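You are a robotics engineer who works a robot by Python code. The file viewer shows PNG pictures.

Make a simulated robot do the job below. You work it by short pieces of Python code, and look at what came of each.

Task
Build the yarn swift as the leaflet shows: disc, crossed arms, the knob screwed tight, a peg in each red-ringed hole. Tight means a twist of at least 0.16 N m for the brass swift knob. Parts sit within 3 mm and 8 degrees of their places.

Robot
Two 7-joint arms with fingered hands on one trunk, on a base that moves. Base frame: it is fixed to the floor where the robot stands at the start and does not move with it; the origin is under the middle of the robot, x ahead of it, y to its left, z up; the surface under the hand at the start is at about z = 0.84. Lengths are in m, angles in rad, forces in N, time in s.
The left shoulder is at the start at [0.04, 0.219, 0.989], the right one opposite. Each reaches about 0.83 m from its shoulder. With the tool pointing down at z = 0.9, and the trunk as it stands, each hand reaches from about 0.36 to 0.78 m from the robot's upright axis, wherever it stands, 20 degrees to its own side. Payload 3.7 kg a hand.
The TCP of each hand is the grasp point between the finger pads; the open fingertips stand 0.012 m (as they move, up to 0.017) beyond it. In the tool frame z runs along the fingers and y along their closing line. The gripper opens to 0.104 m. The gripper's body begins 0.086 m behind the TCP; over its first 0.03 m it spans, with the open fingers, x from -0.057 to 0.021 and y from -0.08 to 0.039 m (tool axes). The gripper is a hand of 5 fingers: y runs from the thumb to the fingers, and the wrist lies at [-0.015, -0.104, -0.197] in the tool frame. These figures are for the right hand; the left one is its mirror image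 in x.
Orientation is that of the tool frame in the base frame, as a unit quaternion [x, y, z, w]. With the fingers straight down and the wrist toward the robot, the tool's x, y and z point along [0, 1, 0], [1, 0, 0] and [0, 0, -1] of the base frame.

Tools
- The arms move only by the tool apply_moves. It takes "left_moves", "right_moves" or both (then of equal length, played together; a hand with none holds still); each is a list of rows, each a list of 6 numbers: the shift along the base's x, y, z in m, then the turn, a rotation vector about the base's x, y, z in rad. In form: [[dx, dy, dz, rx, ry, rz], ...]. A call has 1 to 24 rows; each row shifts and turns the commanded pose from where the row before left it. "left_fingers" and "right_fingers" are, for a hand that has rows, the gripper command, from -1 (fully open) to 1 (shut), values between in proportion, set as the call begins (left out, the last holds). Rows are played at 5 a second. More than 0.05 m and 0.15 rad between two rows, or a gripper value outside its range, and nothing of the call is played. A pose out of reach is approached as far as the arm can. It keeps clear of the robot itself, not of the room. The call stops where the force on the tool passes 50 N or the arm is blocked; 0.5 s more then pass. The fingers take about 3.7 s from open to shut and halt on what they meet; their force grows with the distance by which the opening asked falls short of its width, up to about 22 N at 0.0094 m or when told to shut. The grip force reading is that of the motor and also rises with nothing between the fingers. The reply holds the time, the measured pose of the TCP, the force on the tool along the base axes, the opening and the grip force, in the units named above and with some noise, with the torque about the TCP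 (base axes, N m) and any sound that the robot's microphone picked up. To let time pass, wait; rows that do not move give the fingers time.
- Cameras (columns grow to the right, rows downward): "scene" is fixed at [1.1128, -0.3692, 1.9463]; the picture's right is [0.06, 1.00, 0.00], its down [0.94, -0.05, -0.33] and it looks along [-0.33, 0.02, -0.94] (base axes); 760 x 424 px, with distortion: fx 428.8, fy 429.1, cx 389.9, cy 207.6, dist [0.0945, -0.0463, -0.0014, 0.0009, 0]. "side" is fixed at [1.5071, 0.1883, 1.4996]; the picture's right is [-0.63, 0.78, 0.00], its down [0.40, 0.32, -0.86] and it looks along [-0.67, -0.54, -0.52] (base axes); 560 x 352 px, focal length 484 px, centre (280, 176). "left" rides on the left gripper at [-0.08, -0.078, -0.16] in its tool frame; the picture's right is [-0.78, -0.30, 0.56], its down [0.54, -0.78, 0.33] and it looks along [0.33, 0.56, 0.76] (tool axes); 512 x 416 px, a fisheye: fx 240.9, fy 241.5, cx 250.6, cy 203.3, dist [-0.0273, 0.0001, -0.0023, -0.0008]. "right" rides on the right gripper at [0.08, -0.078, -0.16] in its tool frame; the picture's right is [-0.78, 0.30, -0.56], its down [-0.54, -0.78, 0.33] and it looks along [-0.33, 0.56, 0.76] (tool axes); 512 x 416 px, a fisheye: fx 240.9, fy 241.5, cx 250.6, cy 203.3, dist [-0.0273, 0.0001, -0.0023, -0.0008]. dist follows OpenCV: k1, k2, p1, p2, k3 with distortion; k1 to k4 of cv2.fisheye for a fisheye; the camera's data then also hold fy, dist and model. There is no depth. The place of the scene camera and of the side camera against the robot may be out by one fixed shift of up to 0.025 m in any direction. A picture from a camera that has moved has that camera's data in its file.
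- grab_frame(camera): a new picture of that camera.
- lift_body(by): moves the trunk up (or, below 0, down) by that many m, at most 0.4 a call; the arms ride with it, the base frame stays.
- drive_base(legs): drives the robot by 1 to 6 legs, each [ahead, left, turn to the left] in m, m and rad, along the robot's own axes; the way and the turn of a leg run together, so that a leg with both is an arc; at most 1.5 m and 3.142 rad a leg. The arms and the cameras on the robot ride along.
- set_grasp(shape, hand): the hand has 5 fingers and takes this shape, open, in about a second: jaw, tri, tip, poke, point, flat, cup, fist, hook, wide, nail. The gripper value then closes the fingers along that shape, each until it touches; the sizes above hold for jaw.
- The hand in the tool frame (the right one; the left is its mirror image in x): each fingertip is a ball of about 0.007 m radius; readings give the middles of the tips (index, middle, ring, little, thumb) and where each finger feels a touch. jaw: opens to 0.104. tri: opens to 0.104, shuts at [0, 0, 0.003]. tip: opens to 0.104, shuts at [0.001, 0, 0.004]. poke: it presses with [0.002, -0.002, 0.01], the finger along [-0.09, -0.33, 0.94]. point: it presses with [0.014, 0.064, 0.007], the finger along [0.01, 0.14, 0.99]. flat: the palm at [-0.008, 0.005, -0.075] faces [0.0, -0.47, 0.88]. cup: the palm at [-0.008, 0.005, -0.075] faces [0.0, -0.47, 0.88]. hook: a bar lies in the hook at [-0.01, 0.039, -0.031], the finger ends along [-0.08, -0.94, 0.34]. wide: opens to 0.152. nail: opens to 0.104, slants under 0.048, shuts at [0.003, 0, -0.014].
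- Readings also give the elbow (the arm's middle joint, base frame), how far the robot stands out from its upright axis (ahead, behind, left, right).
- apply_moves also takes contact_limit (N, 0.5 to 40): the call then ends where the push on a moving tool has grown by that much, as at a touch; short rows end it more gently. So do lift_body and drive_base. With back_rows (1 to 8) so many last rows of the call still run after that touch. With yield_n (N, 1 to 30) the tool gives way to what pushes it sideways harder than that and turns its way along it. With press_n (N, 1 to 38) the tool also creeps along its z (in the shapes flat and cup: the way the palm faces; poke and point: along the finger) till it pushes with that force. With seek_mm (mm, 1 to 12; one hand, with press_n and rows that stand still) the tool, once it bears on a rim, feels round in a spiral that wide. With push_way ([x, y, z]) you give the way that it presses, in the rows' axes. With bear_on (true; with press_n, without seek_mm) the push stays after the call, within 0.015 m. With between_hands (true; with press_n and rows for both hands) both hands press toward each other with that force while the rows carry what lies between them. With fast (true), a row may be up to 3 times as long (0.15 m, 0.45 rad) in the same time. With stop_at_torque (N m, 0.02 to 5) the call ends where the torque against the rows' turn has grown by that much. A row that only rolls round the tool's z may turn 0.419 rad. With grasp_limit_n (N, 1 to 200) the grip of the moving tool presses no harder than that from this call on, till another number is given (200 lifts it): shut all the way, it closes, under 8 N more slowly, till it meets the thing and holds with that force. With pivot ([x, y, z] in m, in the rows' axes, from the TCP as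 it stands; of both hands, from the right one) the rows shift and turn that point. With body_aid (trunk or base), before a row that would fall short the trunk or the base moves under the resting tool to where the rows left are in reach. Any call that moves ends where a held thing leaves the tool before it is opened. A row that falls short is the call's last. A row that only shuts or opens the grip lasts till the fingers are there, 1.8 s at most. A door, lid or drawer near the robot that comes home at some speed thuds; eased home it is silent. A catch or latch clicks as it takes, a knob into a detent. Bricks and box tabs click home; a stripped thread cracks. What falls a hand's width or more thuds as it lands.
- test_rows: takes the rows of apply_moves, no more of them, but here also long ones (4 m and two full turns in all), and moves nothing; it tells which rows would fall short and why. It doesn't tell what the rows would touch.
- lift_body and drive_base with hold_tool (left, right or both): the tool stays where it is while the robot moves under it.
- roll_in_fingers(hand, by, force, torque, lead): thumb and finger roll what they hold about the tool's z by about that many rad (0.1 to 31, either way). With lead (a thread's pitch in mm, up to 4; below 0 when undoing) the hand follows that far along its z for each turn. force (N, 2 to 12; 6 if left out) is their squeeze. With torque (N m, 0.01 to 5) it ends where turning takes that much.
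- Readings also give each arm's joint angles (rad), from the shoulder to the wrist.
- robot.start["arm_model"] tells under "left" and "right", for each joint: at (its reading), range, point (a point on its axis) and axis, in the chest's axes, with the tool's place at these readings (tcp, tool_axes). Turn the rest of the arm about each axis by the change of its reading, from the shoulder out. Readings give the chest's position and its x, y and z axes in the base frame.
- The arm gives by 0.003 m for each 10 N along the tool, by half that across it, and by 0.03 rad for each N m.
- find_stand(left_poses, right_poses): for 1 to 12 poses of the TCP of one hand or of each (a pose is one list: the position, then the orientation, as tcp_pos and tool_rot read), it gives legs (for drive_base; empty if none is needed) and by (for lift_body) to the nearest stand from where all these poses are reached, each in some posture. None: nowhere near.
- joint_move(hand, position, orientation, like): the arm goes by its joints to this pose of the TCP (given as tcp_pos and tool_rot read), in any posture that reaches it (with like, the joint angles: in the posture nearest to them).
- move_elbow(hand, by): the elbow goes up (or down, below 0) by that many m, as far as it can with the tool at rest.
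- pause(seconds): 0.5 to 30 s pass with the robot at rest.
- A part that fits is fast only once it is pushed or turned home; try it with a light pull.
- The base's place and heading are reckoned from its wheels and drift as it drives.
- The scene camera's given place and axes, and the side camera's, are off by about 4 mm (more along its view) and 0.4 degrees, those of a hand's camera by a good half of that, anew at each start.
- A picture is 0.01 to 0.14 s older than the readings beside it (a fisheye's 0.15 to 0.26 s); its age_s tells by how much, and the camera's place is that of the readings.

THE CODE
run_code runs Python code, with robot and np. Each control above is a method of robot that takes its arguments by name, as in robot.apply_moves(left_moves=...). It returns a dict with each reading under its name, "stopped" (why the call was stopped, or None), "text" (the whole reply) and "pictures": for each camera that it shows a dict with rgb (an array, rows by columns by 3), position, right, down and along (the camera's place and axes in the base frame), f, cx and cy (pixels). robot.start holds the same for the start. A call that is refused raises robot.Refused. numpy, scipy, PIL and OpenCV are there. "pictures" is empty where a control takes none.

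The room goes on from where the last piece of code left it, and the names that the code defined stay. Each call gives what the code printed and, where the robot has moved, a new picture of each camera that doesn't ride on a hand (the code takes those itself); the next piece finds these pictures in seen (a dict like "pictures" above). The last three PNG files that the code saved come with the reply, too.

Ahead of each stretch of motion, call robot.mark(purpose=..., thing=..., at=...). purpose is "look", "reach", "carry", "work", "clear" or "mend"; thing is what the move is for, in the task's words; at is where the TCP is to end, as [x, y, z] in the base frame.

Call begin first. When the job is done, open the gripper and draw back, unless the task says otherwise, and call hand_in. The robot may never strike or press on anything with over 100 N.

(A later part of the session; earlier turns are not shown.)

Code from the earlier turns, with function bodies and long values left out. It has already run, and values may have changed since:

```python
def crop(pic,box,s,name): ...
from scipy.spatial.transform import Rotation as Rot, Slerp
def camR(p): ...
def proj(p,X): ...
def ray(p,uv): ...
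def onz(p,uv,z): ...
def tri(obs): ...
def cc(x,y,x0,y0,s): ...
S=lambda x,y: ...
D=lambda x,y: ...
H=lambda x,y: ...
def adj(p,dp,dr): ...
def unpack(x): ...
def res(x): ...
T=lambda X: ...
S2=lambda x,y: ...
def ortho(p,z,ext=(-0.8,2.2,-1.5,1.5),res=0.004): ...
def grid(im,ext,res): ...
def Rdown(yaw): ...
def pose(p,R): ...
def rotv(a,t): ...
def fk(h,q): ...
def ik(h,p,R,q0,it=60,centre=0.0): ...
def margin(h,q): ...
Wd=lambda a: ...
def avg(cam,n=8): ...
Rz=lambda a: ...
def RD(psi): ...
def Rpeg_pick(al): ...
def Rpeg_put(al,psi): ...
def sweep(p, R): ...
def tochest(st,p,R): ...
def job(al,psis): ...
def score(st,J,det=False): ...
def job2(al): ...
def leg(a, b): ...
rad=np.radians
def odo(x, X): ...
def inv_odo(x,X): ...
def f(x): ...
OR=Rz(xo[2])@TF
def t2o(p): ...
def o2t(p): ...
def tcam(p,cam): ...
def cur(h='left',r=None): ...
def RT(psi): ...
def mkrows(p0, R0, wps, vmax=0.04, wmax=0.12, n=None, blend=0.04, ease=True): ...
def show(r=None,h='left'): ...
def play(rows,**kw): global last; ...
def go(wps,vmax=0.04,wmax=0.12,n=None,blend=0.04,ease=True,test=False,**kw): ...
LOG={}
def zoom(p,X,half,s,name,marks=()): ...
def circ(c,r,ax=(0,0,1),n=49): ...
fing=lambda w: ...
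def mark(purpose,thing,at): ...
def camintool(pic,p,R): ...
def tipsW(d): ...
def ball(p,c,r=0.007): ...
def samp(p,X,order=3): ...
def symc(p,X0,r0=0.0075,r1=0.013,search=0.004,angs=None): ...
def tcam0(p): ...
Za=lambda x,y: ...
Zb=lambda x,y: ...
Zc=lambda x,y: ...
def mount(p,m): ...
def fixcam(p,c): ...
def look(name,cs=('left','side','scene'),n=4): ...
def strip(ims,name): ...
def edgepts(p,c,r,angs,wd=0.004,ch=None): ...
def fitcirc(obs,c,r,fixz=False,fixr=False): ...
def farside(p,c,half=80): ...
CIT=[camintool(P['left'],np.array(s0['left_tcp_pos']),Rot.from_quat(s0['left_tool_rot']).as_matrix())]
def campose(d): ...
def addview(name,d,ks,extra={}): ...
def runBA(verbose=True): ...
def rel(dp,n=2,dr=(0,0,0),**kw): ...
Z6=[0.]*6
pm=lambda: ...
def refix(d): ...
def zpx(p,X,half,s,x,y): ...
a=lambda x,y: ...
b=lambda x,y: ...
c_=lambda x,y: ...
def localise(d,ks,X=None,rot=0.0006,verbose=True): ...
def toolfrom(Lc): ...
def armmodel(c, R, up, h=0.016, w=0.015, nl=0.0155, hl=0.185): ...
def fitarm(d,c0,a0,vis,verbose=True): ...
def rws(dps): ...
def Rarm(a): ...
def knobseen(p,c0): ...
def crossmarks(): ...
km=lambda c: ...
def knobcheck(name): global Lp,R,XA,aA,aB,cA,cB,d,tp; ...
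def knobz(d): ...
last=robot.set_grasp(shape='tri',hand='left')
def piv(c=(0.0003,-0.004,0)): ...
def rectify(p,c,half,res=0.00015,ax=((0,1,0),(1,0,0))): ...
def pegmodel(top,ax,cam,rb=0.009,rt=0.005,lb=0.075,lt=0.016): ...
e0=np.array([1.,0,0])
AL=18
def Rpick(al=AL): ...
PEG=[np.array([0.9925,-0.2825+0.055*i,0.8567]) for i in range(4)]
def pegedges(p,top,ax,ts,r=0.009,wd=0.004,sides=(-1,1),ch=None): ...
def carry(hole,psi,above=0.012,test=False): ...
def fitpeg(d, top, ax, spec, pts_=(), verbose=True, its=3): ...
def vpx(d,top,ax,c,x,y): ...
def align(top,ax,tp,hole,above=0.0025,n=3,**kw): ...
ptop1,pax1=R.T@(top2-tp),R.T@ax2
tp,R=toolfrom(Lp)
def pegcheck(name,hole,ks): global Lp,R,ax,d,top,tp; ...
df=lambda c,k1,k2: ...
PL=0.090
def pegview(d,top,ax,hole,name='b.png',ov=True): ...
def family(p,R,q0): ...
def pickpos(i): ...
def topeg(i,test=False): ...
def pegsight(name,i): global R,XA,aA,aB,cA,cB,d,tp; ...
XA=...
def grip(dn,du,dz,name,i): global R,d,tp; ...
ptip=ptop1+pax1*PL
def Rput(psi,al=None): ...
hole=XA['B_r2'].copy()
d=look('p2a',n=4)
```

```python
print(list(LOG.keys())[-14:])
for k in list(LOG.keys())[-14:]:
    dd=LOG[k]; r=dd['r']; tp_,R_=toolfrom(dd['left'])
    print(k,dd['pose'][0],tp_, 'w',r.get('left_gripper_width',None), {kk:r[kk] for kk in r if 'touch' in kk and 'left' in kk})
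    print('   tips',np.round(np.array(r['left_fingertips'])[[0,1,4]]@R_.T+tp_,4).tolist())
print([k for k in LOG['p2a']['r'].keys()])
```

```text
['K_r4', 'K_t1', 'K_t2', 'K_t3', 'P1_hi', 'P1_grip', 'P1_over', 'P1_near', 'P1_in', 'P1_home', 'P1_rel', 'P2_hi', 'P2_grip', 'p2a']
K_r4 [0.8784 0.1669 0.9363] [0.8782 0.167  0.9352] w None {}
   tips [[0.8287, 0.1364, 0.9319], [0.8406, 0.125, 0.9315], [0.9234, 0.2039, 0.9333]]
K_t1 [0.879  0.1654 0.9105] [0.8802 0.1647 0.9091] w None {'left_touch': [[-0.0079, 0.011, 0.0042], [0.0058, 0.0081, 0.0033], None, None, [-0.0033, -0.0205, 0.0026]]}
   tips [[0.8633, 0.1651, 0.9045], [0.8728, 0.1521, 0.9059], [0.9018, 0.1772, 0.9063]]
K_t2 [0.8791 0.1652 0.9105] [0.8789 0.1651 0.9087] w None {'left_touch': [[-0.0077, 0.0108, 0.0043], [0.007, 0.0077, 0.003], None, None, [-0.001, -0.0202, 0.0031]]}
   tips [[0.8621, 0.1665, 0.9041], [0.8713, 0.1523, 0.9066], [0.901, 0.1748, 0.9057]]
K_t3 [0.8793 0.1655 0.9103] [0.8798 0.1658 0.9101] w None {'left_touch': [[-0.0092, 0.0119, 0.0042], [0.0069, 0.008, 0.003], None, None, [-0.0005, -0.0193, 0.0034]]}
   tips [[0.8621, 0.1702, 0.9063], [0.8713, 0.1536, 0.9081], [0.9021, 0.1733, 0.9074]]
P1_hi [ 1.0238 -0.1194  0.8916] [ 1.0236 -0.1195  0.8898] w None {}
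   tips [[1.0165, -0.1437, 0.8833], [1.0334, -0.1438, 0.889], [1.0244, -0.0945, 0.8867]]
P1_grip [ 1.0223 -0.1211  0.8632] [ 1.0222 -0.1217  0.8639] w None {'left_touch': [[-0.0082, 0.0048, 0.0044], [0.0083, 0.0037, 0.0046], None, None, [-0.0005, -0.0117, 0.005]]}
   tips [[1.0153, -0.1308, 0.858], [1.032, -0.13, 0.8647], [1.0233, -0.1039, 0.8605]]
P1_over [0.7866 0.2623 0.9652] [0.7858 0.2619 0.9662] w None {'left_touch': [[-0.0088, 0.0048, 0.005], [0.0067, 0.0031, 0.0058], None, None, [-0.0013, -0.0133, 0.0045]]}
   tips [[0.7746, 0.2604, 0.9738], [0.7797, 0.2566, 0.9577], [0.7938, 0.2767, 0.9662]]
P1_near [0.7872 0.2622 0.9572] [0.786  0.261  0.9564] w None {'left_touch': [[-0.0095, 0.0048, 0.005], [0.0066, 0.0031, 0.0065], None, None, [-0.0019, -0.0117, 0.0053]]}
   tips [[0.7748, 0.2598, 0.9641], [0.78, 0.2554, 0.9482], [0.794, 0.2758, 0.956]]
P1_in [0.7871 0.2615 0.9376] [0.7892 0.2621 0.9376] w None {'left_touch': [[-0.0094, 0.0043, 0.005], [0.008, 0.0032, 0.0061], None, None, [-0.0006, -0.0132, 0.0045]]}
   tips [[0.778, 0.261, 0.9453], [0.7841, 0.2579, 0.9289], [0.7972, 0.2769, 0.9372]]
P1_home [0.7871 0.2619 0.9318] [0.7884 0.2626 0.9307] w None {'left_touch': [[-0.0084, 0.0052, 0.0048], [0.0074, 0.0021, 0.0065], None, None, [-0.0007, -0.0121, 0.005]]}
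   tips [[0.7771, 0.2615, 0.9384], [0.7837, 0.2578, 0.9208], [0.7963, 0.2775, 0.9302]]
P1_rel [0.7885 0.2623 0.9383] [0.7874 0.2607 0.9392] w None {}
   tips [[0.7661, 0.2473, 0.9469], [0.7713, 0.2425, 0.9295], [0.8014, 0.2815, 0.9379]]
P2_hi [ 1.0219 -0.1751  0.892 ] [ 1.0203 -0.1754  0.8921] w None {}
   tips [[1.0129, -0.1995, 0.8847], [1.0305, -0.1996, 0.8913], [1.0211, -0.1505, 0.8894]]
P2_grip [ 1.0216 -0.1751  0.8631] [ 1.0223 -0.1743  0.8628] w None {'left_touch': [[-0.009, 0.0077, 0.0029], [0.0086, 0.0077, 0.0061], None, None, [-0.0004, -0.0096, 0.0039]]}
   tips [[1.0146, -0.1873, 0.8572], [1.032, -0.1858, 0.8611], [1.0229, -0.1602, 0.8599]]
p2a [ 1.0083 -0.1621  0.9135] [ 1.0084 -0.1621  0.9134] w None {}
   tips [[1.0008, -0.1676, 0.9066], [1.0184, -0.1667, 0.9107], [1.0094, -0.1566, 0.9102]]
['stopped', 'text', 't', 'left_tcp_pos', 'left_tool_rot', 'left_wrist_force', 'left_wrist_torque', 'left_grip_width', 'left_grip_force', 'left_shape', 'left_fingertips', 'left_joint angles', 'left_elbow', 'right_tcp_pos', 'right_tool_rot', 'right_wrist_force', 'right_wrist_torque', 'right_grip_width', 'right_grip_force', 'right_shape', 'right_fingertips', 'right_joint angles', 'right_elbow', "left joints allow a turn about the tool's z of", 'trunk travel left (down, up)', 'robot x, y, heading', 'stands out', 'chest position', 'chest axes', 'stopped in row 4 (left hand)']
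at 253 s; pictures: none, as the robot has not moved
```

```python
for k in ['P1_hi','P1_grip','P1_over','P2_hi','P2_grip','p2a']:
    r=LOG[k]['r']; print(k,'F',OR.T@np.array(r['left_wrist_force']),'M',OR.T@np.array(r['left_wrist_torque']),'w',r['left_grip_width'],'gf',r['left_grip_force'],np.array(r['left_fingertips'])[[0,1,4]].tolist())
print(AL,e0)
d=LOG['p2a']
ims=[]
for k in ['P1_grip','P2_grip']:
    dd=LOG[k]; tp_,R_=toolfrom(dd['left']); tw=np.array(dd['r']['left_fingertips'])@R_.T+tp_
    ims.append(zoom(dd['side'],tp_,28,16,None,[ball(dd['side'],t) for t in tw[[0,1,4]]]))
strip(ims,'a.png')
strip([zoom(LOG[k]['left'],(260,240),50,9,None) for k in ['P1_grip','P2_grip']],'b.png')
strip([zoom(d['left'],(272,225),70,7,None,sum([pegmodel(t,e0,d['left'],lb=0.074) for t in PEG[:3]],[])),zoom(d['side'],PEG[2]+e0*0.04,30,16,None,sum([pegmodel(t,e0,d['side'],lb=0.074) for t in PEG[:3]],[]))],'c.png')
```

```text
P1_hi F [-0.433   1.1236 -0.3   ] M [ 0.026  0.018 -0.01 ] w 0.0329 gf 0.1 [[-0.0087, 0.0243, 0.004], [0.0092, 0.0243, 0.0038], [-0.0002, -0.025, 0.0033]]
P1_grip F [ 0.1287 -0.7959  2.7   ] M [ 0.0332 -0.0424  0.02  ] w 0.0091 gf 14.1 [[-0.0084, 0.0091, 0.0035], [0.0096, 0.0083, 0.0022], [0.0, -0.0178, 0.0035]]
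P1_over F [-0.9527  0.7632  0.4   ] M [ 0.0248 -0.0136 -0.03  ] w 0.0074 gf 14.0 [[-0.0097, 0.0083, 0.0049], [0.0076, 0.008, 0.0038], [-0.0011, -0.0165, 0.0033]]
P2_hi F [ 0.0843 -0.2879  0.2   ] M [ 0.    0.   -0.02] w 0.0334 gf 0.0 [[-0.0093, 0.0241, 0.0048], [0.0095, 0.0241, 0.004], [-0.0002, -0.025, 0.0028]]
P2_grip F [1.0535 2.8089 0.9   ] M [ 0.0428 -0.0396  0.    ] w 0.0124 gf 14.0 [[-0.0089, 0.013, 0.0029], [0.0088, 0.0115, 0.0046], [-0.0003, -0.0141, 0.0029]]
p2a F [-0.4073 -0.7444  1.1   ] M [0.0096 0.0028 0.    ] w 0.0003 gf 9.7 [[-0.0086, 0.006, 0.0048], [0.0094, 0.0042, 0.0047], [0.0, -0.0055, 0.0034]]
18 [1. 0. 0.]
at 253 s; pictures: a.png, b.png, c.png
```

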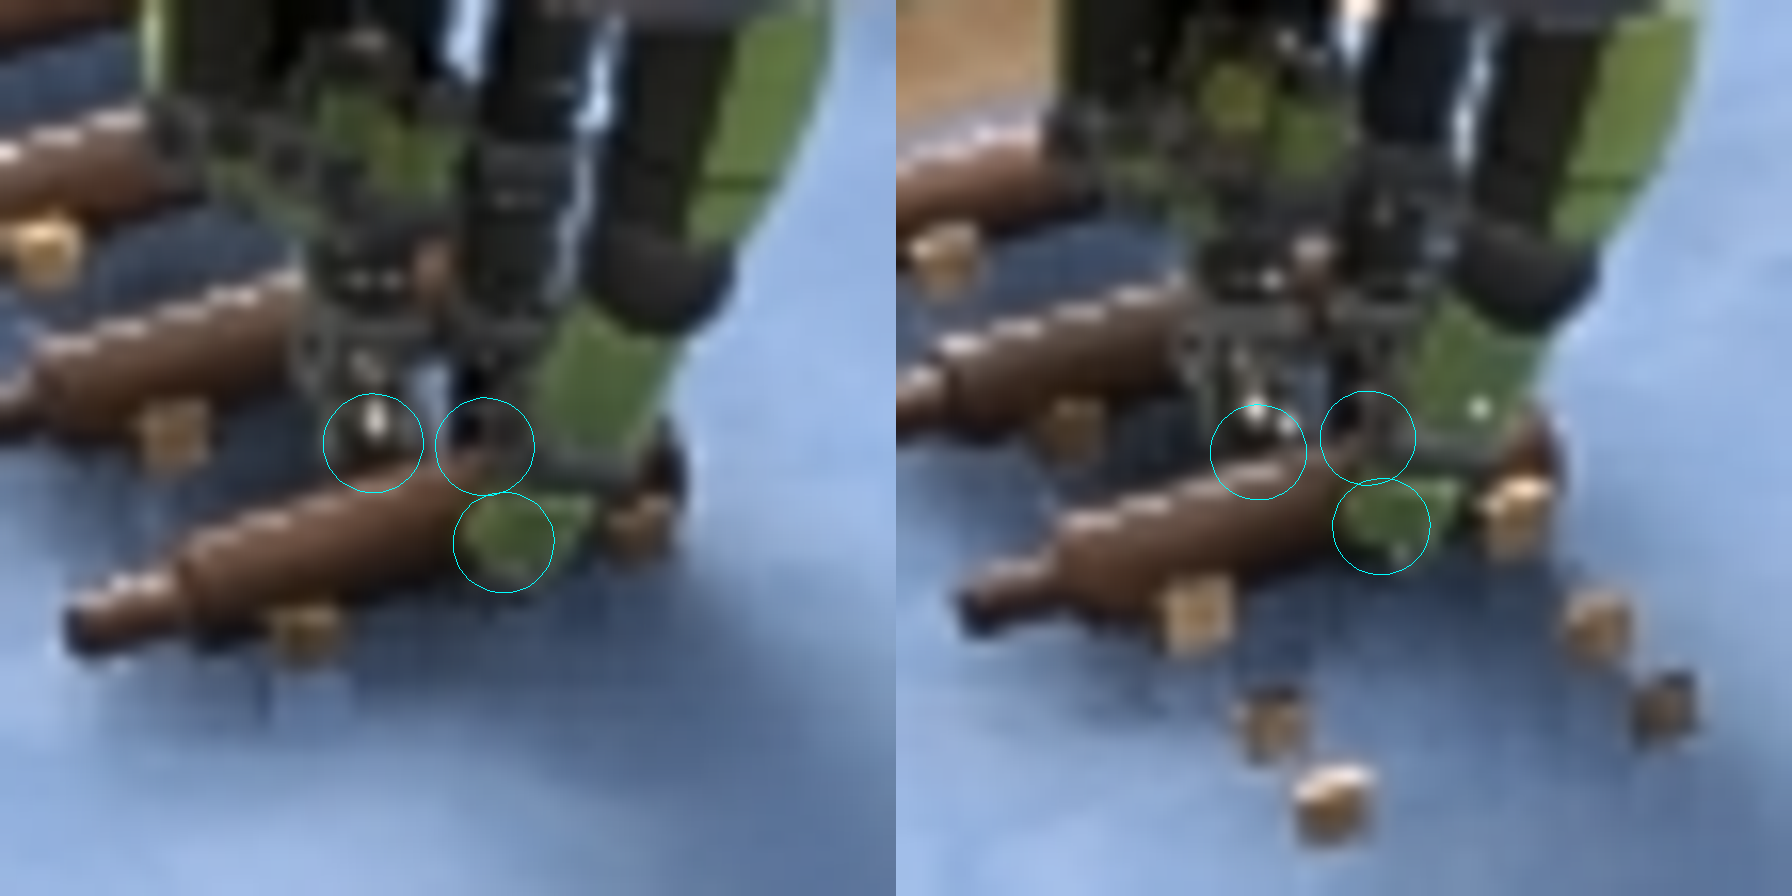

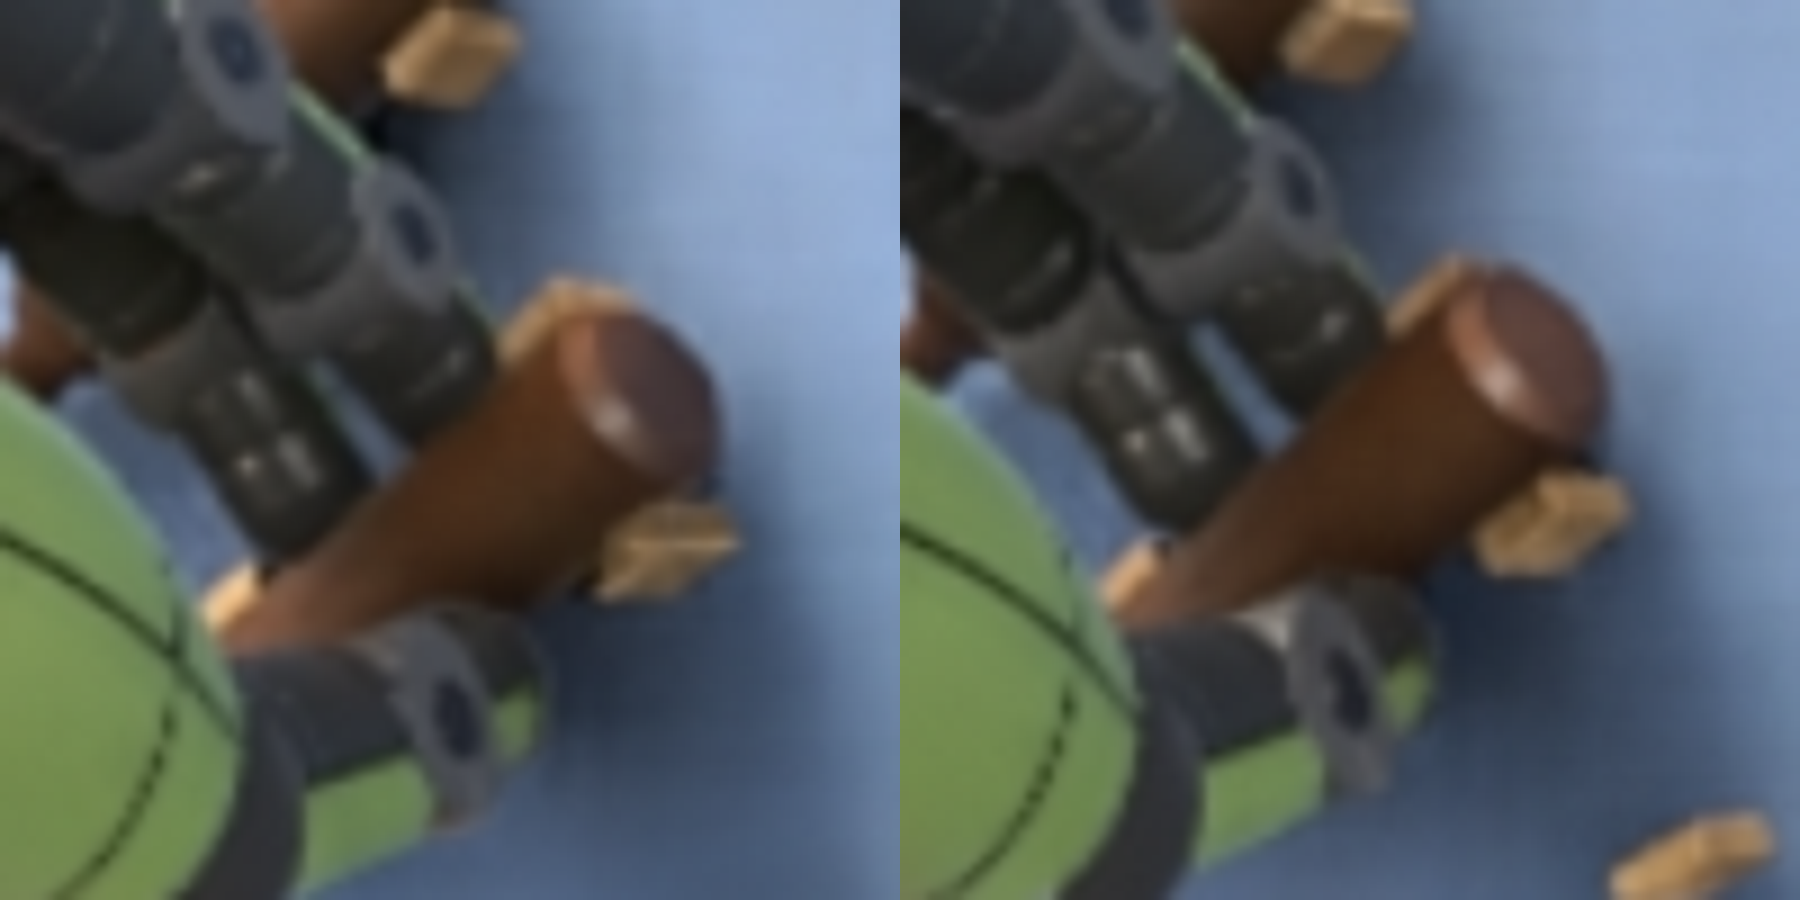

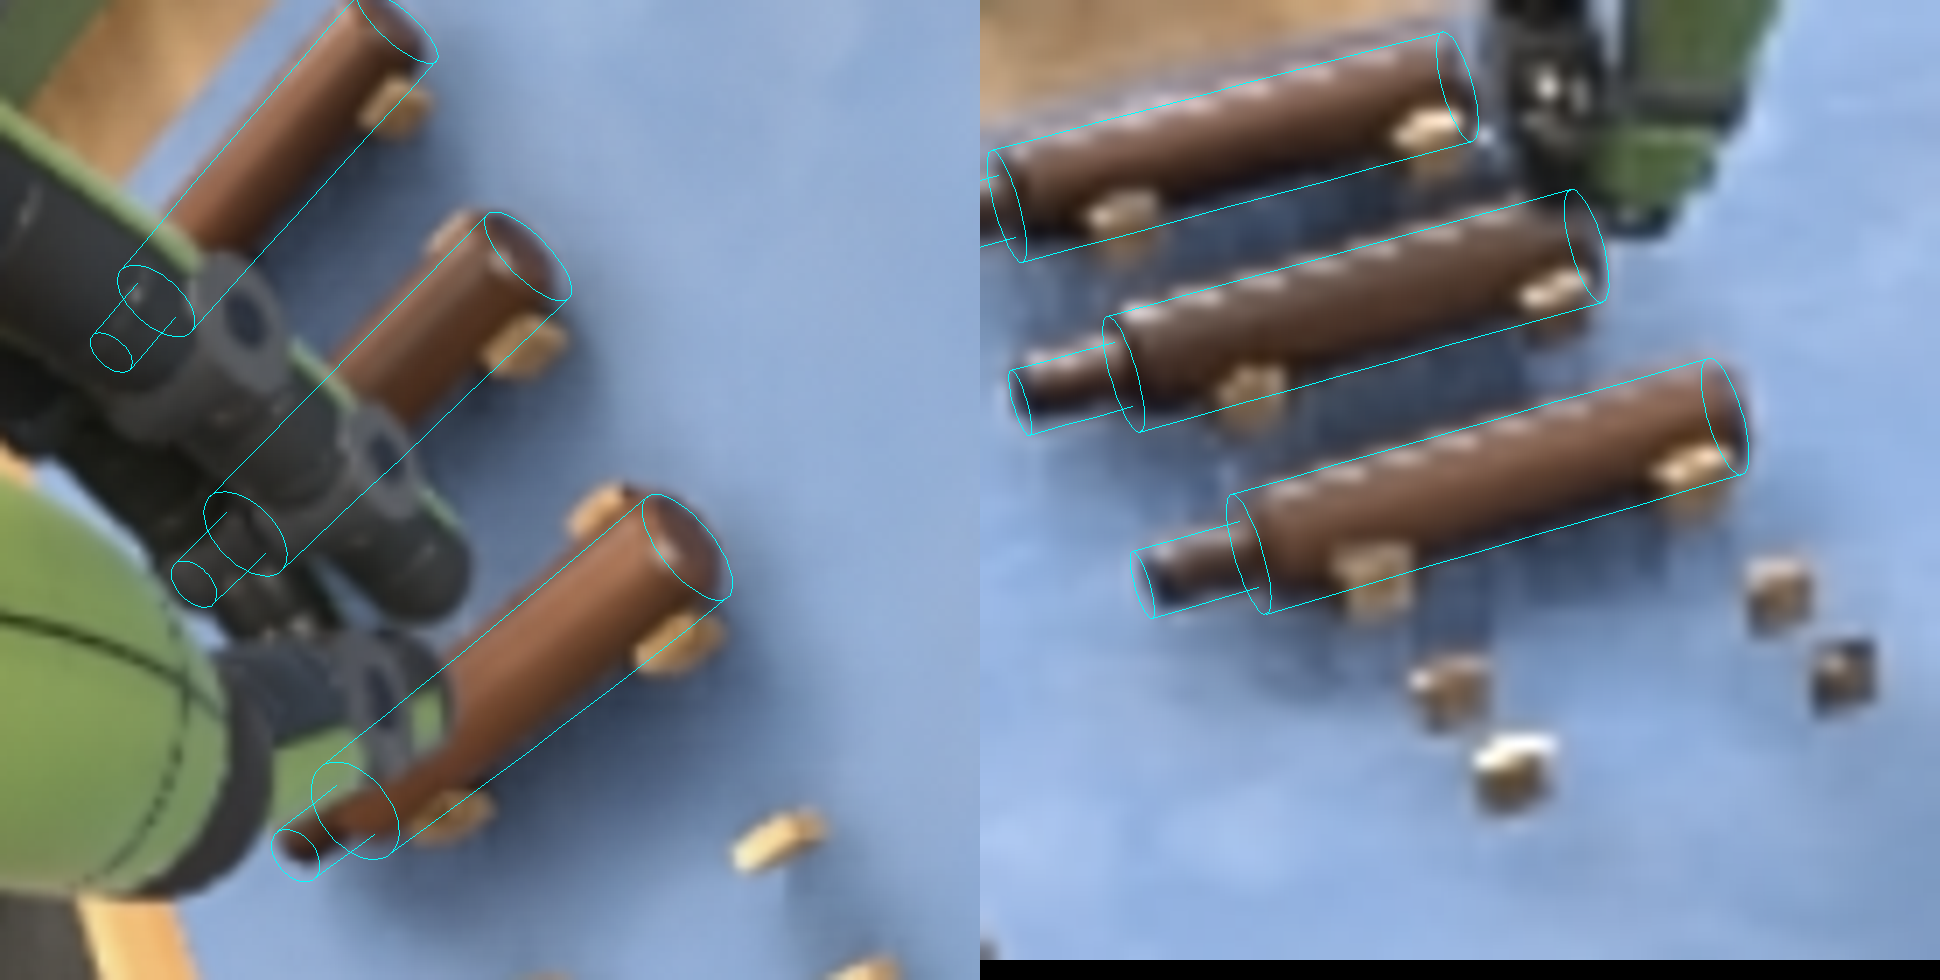

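```python
def testput(al,hole,psi,i):
    p,R=cur(); Rk=Rpick(al); Rp=Rz(rad(psi))@rotv([0,1,0],np.pi/2)@Rk
    pk=pickpos(i)-[0,0,0.003]; tg=hole+[0,0,0.045]
    mid=0.5*(pk+tg); mid[2]=0.99
    wps=[(pk,Rk),(pk+[0,0,0.04],Rk),(mid,Slerp([0,1],Rot.from_matrix([Rk,Rp]))(0.5).as_matrix()),(tg+[0,0,0.06],Rp),(tg,Rp)]
    rows=[]
    for q,Q in wps:
        rows.append([float(v) for v in np.r_[OR@(q-p),OR@Rot.from_matrix(Q@R.T).as_rotvec()]]); p,R=q,Q
    print(al,psi,robot.test_rows(left_moves=rows)['text'][:300]); print('   wrist',tg+Rp@[0.015,-0.104,-0.197],'palm',tg+Rp@[0.058,0,-0.06])
for al in (18,14,12):
    testput(al,XA['B_r2'],-45,2)
for al in (14,):
    testput(al,XA['B_r1'],-65,1); testput(al,XA['A_r2'],-40,0)
```

```text
18 -45 every row is in reach
left fingertips at the last pose, as now bent (base frame): [[0.782, -0.269, 0.947], [0.786, -0.274, 0.93], [0.825, -0.323, 0.933], [0.83, -0.331, 0.925], [0.791, -0.269, 0.939]]
   wrist [0.9919 0.0082 0.9861] palm [0.8356 0.0174 0.9028]
14 -45 every row is in reach
left fingertips at the last pose, as now bent (base frame): [[0.783, -0.27, 0.948], [0.786, -0.273, 0.93], [0.824, -0.323, 0.929], [0.829, -0.33, 0.92], [0.791, -0.269, 0.939]]
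   wrist [0.9938 0.0062 0.9726] palm [0.8337 0.0193 0.8977]
12 -45 every row is in reach
left fingertips at the last pose, as now bent (base frame): [[0.783, -0.27, 0.948], [0.785, -0.273, 0.93], [0.824, -0.322, 0.927], [0.829, -0.329, 0.917], [0.791, -0.269, 0.939]]
   wrist [0.9946 0.0055 0.9658] palm [0.8326 0.0204 0.8952]
14 -65 every row is in reach
left fingertips at the last pose, as now bent (base frame): [[1.03, -0.133, 0.947], [1.031, -0.138, 0.93], [1.051, -0.197, 0.929], [1.053, -0.206, 0.92], [1.038, -0.135, 0.939]]
   wrist [1.1569 0.1354 0.9723] palm [1.0109 0.2025 0.8975]
14 -40 left hand would fall short: row 4, 5 (row 4: joint 7 at its end (1 is at the shoulder); short by 0.064 m and 0.297 rad; another posture of the arm reaches the last pose; with body_aid the robot looks for a place from which the rows are in reach)
left fingertips at the last pose, as now bent (base fr
   wrist [1.1958 0.0245 0.9727] palm [1.0351 0.0236 0.8978]
at 253 s; pictures: scene, side
```

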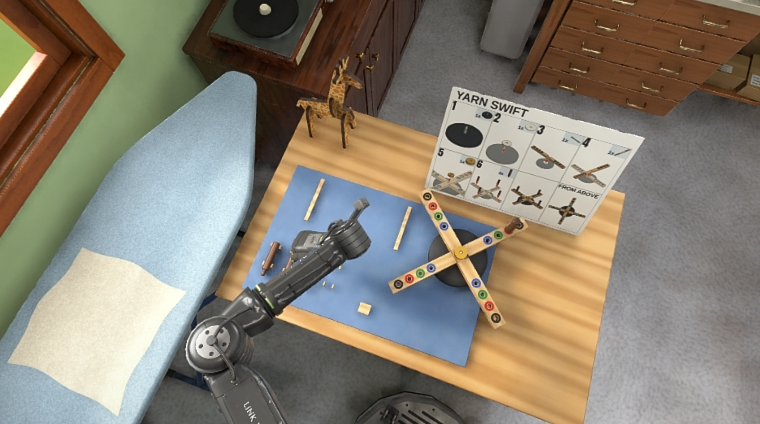

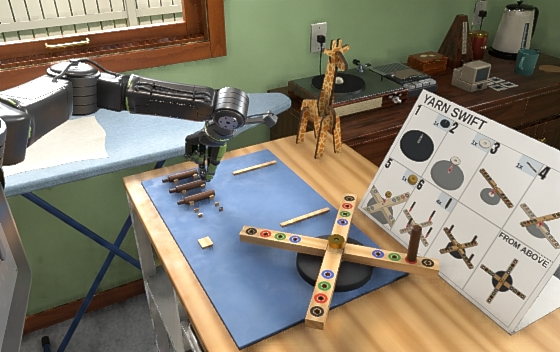

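```python
AL=15
def Rpick(al=None): return rotv([0,1,0],-rad(AL if al is None else al))@RT(90)
def pickpos(i): return np.array([1.0228,PEG[i][1]-0.0025,0.8600])
mark('mend','peg',pickpos(2))
go([(pickpos(2)+[0,0,0.034],Rpick()),(pickpos(2)+[0,0,0.022],Rpick())],n=7,blend=0.008,left_fingers=fing(0.034))
dp=pickpos(2)-cur()[0]; print(dp)
if last['left_grip_width']>0.03:
    play(rws([[0,0,-0.005]]*3+[[0,0,-0.003],[0,0,-0.002],[0,0,-0.001],[0,0,-0.001],[0,0,0],[0,0,0]]),contact_limit=2.5)
d=look('P2_low',cs=('left','side'),n=3)
tp,R=toolfrom(d['left']); tw=np.array(d['r']['left_fingertips'])@R.T+tp; print(tp,tw[[0,1,4]])
strip([zoom(d['left'],(260,240),50,9,None,pegmodel(PEG[2],e0,d['left'],lb=0.074)),zoom(d['side'],tp,28,16,None,[ball(d['side'],t) for t in tw[[0,1,4]]])],'a.png')
```

```text
t 254.6 stop None | pos [ 1.0234 -0.1754  0.8804] z [ 0.256   0.0031 -0.9667] y [ 0.0037 -1.     -0.0022]
  F [ 0.3089 -1.0557 -0.1   ] M [0.0096 0.0028 0.    ] w 0.0346 gf 0.0 tri q [1.136, 1.223, -1.389, 1.534, 0.981, -1.859, 1.995] elbow [ 1.2417 -0.1958  1.1473]
  tips [[-0.0078, 0.0237, 0.0046], [0.0087, 0.0244, 0.0043], [0.025, -0.0065, -0.0549], [0.0361, -0.0083, -0.0616], [0.0001, -0.0248, 0.0032]]
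   left joints allow a turn about the tool's z of: [3.491, -1.396] | robot x, y, heading: [1.5402, -0.2778, 2.652] | chest position: [1.5352, -0.2821, 1.198]
[-0.0006  0.0004 -0.0204]
t 256.7 stop stopped in row 8 (left hand): the force on the tool changed by as much as was asked; the commanded pose now lies on the row's line, as far along as the tool got | pos [ 1.0237 -0.1759  0.863 ] z [ 0.2563  0.0011 -0.9666] y [ 0.0035 -1.     -0.0002]
  F [ 0.4284 -0.3956  2.2   ] M [-0.0756  0.0091  0.04  ] w 0.0337 gf 0.1 tri q [1.1, 1.204, -1.396, 1.504, 0.969, -1.819, 2.007] elbow [ 1.244  -0.1916  1.1447]
  tips [[-0.0086, 0.0226, 0.0035], [0.0087, 0.0244, 0.0043], [0.025, -0.0065, -0.0549], [0.0361, -0.0083, -0.0616], [0.0001, -0.0248, 0.0032]]
   left_touch: [[-0.0118, 0.024, 0.0117], -, -, -, -] | left joints allow a turn about the tool's z of: [3.316, -1.396] | robot x, y, heading: [1.5402, -0.2778, 2.652] | chest position: [1.5356, -0.2819, 1.198] | stopped in row 8 (left hand): the force on the tool changed by as much as was asked; the commanded pose now lies on the row's line, as far along as the tool got
[ 1.0223 -0.1762  0.8628] [[ 1.0149 -0.1988  0.8573]
 [ 1.0318 -0.2005  0.8609]
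 [ 1.0231 -0.1514  0.8597]]
at 257 s; pictures: scene, side, a.png
```

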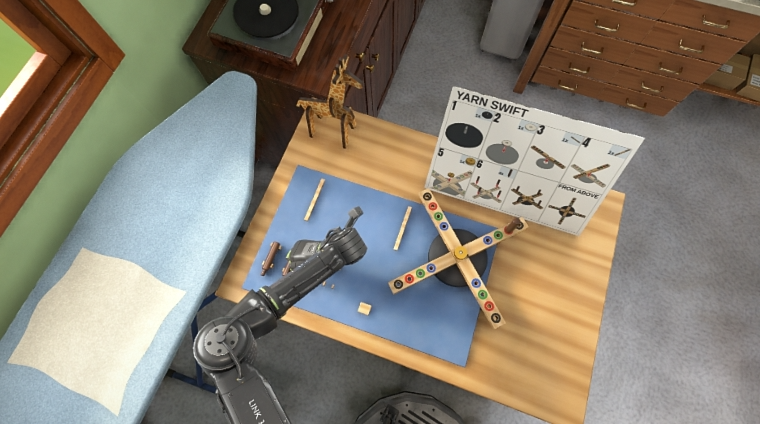

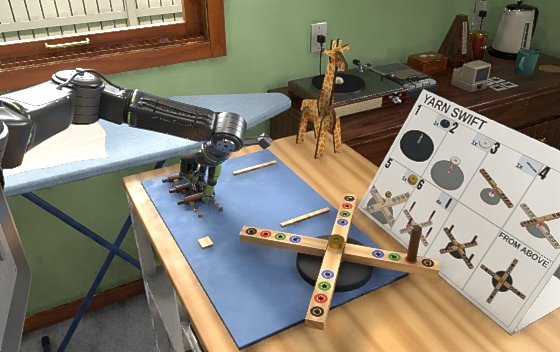

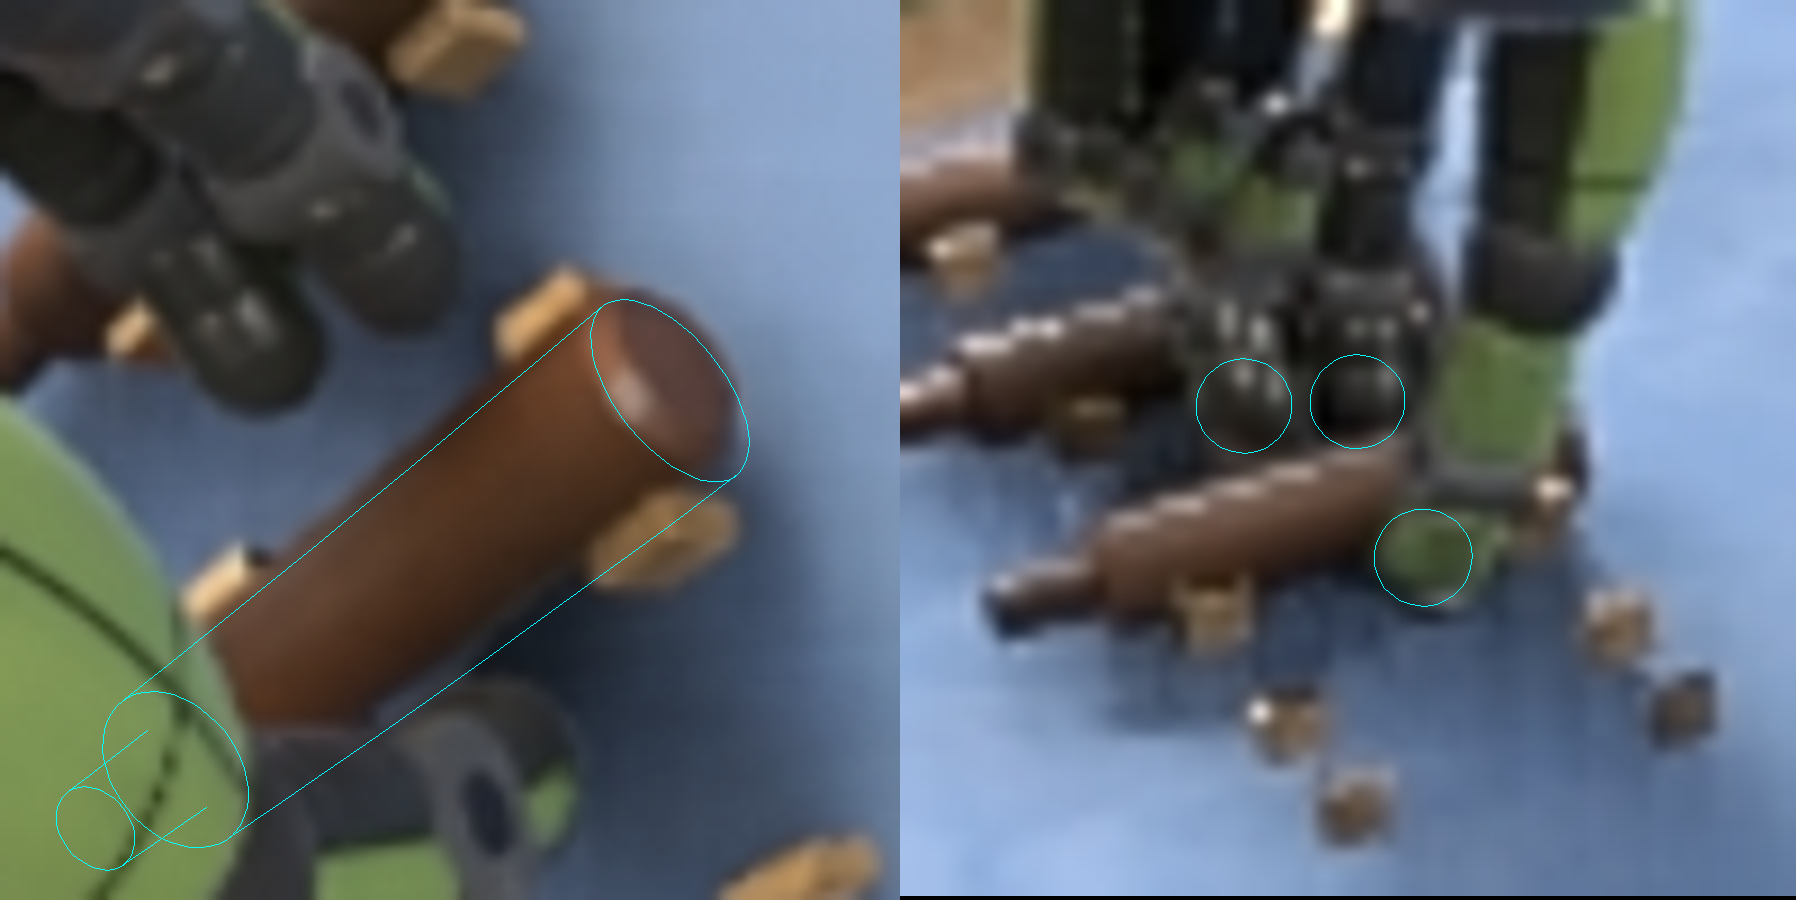

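```python
play(rws([[-0.0002,0.0006,-0.0009,-rad(2),rad(1),0]]*2+[[0,0,0]]*7),left_fingers=1.0,grasp_limit_n=7)
d=look('P2_grip2',cs=('left','side'),n=3)
tp,R=toolfrom(d['left']); tw=np.array(d['r']['left_fingertips'])@R.T+tp; print(tp,tw[[0,1,4]])
print([None if t is None else np.round(cur()[0]+cur()[1]@np.array(t),4) for t in d['r'].get('left_touch',[])])
strip([zoom(d['left'],(260,240),50,9,None,pegmodel(PEG[2],e0,d['left'],lb=0.074)),zoom(d['side'],tp,28,16,None,[ball(d['side'],t) for t in tw[[0,1,4]]])],'a.png')
```

```text
t 258.7 stop None | pos [ 1.0218 -0.1743  0.8619] z [ 0.2196 -0.069  -0.9731] y [ 0.0099 -0.9973  0.073 ]
  F [ 0.1568 -0.8919  4.3   ] M [-0.058   0.0559  0.03  ] w 0.011 gf 7.4 tri q [1.089, 1.19, -1.41, 1.539, 0.908, -1.847, 2.084] elbow [ 1.24   -0.1911  1.136 ]
  tips [[-0.0081, 0.0114, 0.0055], [0.0078, 0.0116, 0.0038], [0.0244, -0.0066, -0.0631], [0.0359, -0.0077, -0.0682], [0.0006, -0.0153, 0.003]]
   left_mean force: [0.13, -0.46, 4.16] | left_touch: [[-0.0107, 0.0093, 0.0069], [0.0081, 0.0064, 0.0061], -, -, [-0.0001, -0.0111, 0.0043]] | left joints allow a turn about the tool's z of: [3.665, -1.571] | robot x, y, heading: [1.5402, -0.2778, 2.652] | chest position: [1.536, -0.2813, 1.1975]
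[ 1.0218 -0.1739  0.863 ] [[ 1.0152 -0.1858  0.8567]
 [ 1.0303 -0.1855  0.8619]
 [ 1.0229 -0.1588  0.8591]]
[array([ 1.0129, -0.1843,  0.8535]), array([ 1.0311, -0.1809,  0.8582]), None, None, array([ 1.0225, -0.1635,  0.8569])]
at 259 s; pictures: scene, side, a.png
```

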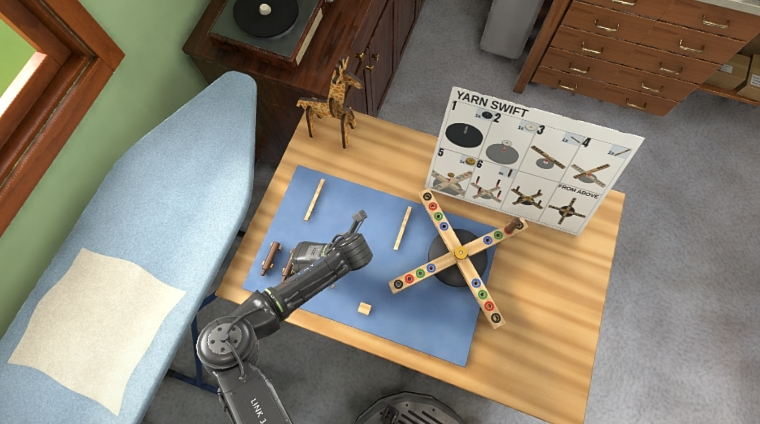

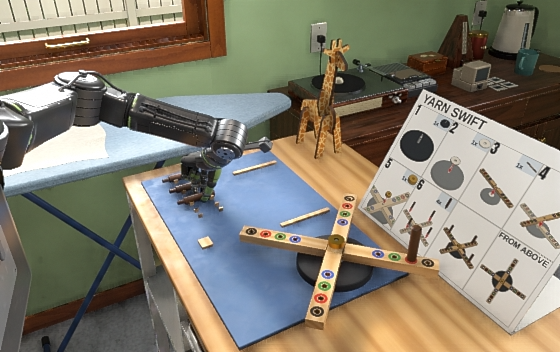

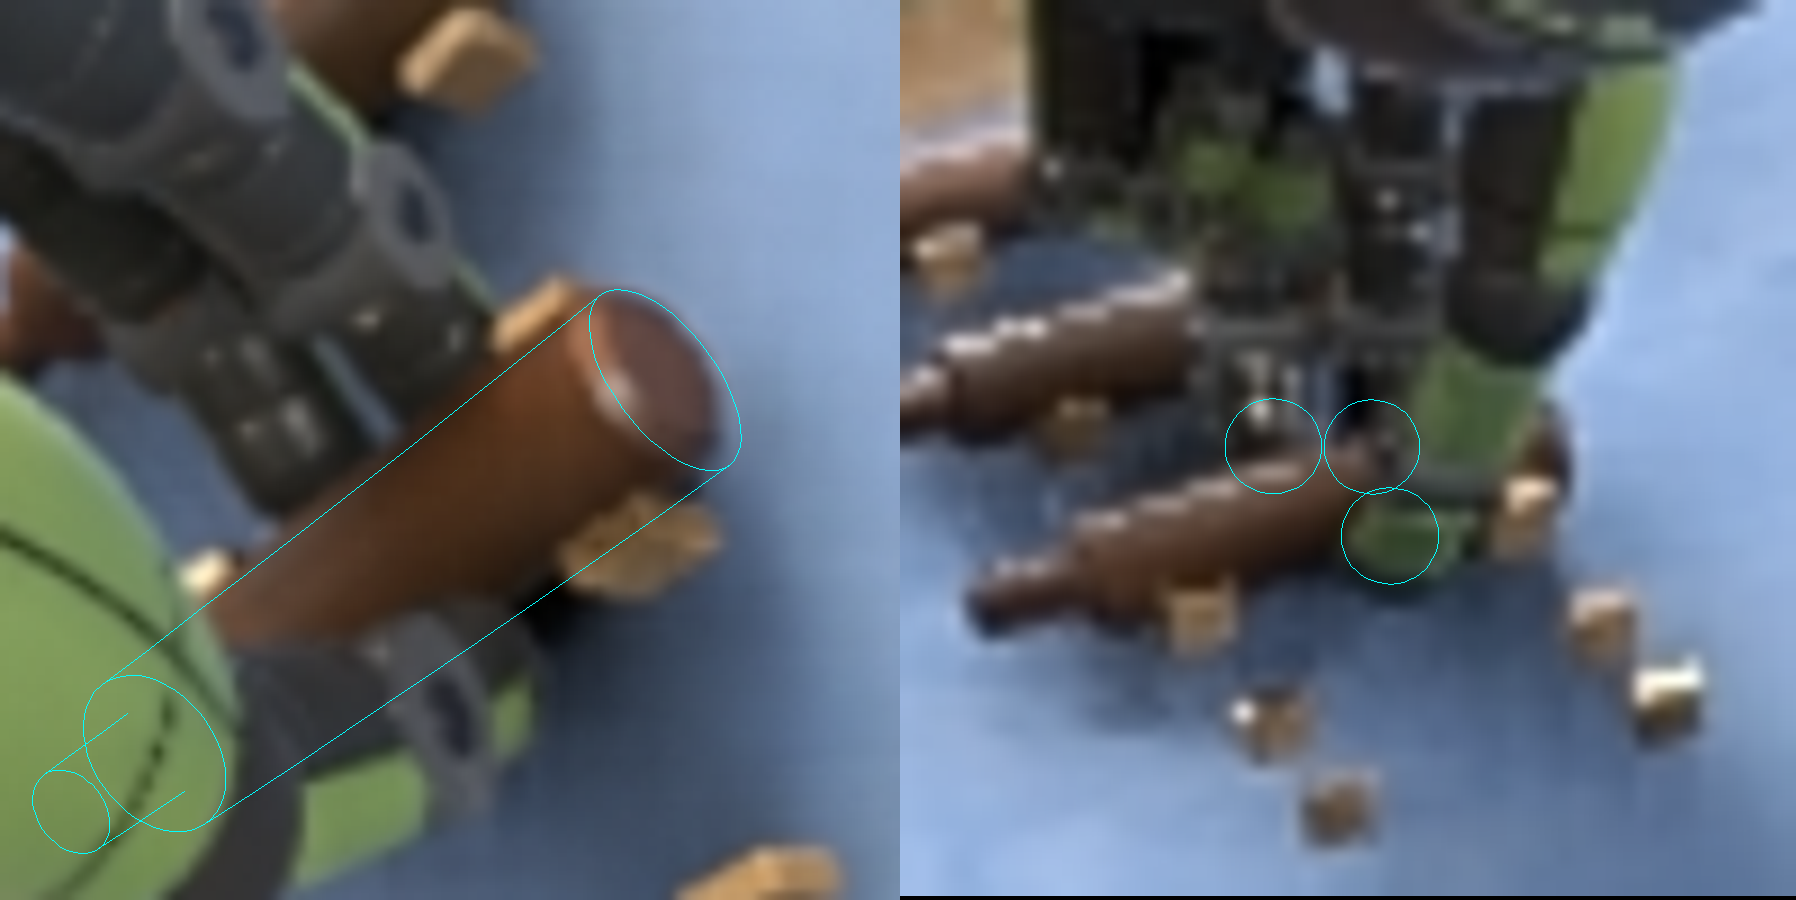

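```python
AL=13
def setpeg(i):
    global ptop1,pax1,ptip
    ptop1=R.T@(PEG[i]+[0,-0.0018,0]-tp); pax1=R.T@e0; ptip=ptop1+pax1*PL; print(ptop1,pax1)
def carry(hole,psi,above=0.012,test=False,zmid=0.99,psimid=0.5):
    p,R=cur(); Rp=Rput(psi); tg=hole+[0,0,above]-Rp@ptip
    lift=[0.003,0.006,0.008,0.010]; p1=p+[0,0,sum(lift)-0.001]
    wps=[(p1+[0,0,0.015],R),(tg+[0,0,0.035],Rp),(tg,Rp)]
    mid=0.5*(wps[0][0]+wps[1][0]); mid[2]=zmid
    wps.insert(1,(mid,Slerp([0,1],Rot.from_matrix([R,Rp]))(psimid).as_matrix()))
    rows=rws([[0,0,z] for z in lift])+mkrows(p1,R,wps,0.035,0.12,None,0.02)
    t=robot.test_rows(left_moves=rows)['text']; print(len(rows),t.split('\n')[0])
    if test or not t.startswith('every row'):
        for p,R in mkrows.poses: print('tip',p+R@ptip,'palm',p+R@[0.058,0,-0.06],'wrist',p+R@[0.015,-0.104,-0.197])
        return False
    mark('carry','peg',hole-[0,0,0.016]-Rp@ptip); play(rows); return True
setpeg(2)
hole=XA['B_r2'].copy()
if carry(hole,-47):
    d=look('P2_over',n=4); CIT.append(camintool(d['raw_left'],*d['pose']))
    im=zoom(d['left'],(256,208),(256,208),2.5,'a.png',[XA[k][None] for k in XA])
    print({k:np.round(proj(d['left'],XA[k])[0]) for k in XA})
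```

```text
[-0.0299 -0.0003 -0.0003] [0.9751 0.0107 0.2213]
23 every row is in reach
t 264.3 stop None | pos [0.7881 0.0671 0.9672] z [-0.6574  0.7194 -0.2244] y [-0.7368 -0.6761 -0.009 ]
  F [ 0.1521 -0.1639  0.6   ] M [-0.0012 -0.0316  0.    ] w 0.0106 gf 5.3 tri q [0.593, 0.953, -0.798, 1.517, -0.311, -0.421, 2.889] elbow [ 1.249  -0.1548  1.0443]
  tips [[-0.0091, 0.0114, 0.0034], [0.0078, 0.0116, 0.0038], [0.0252, -0.0041, -0.0636], [0.0373, -0.0053, -0.0705], [-0.0001, -0.0164, 0.0025]]
   left_touch: [[-0.0081, 0.0061, 0.0041], [0.0081, 0.0058, 0.006], -, -, [0.0003, -0.0106, 0.0039]] | left joints allow a turn about the tool's z of: [0.349, -2.443] | robot x, y, heading: [1.5402, -0.2778, 2.652] | chest position: [1.5341, -0.2812, 1.1981]
a.png origin 0 0 scale 2.5
{'A_k1': array([337., 356.]), 'A_r1': array([328., 364.]), 'A_g1': array([317., 372.]), 'A_b1': array([304., 381.]), 'A_b2': array([182., 439.]), 'A_g2': array([147., 448.]), 'A_r2': array([111., 452.]), 'A_k2': array([ 74., 451.]), 'B_k1': array([306., 503.]), 'B_r1': array([299., 493.]), 'B_g1': array([291., 480.]), 'B_b1': array([282., 465.]), 'B_b2': array([229., 338.]), 'B_g2': array([219., 310.]), 'B_r2': array([211., 282.]), 'B_k2': array([204., 256.])}
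at 264 s; pictures: scene, side, a.png
```

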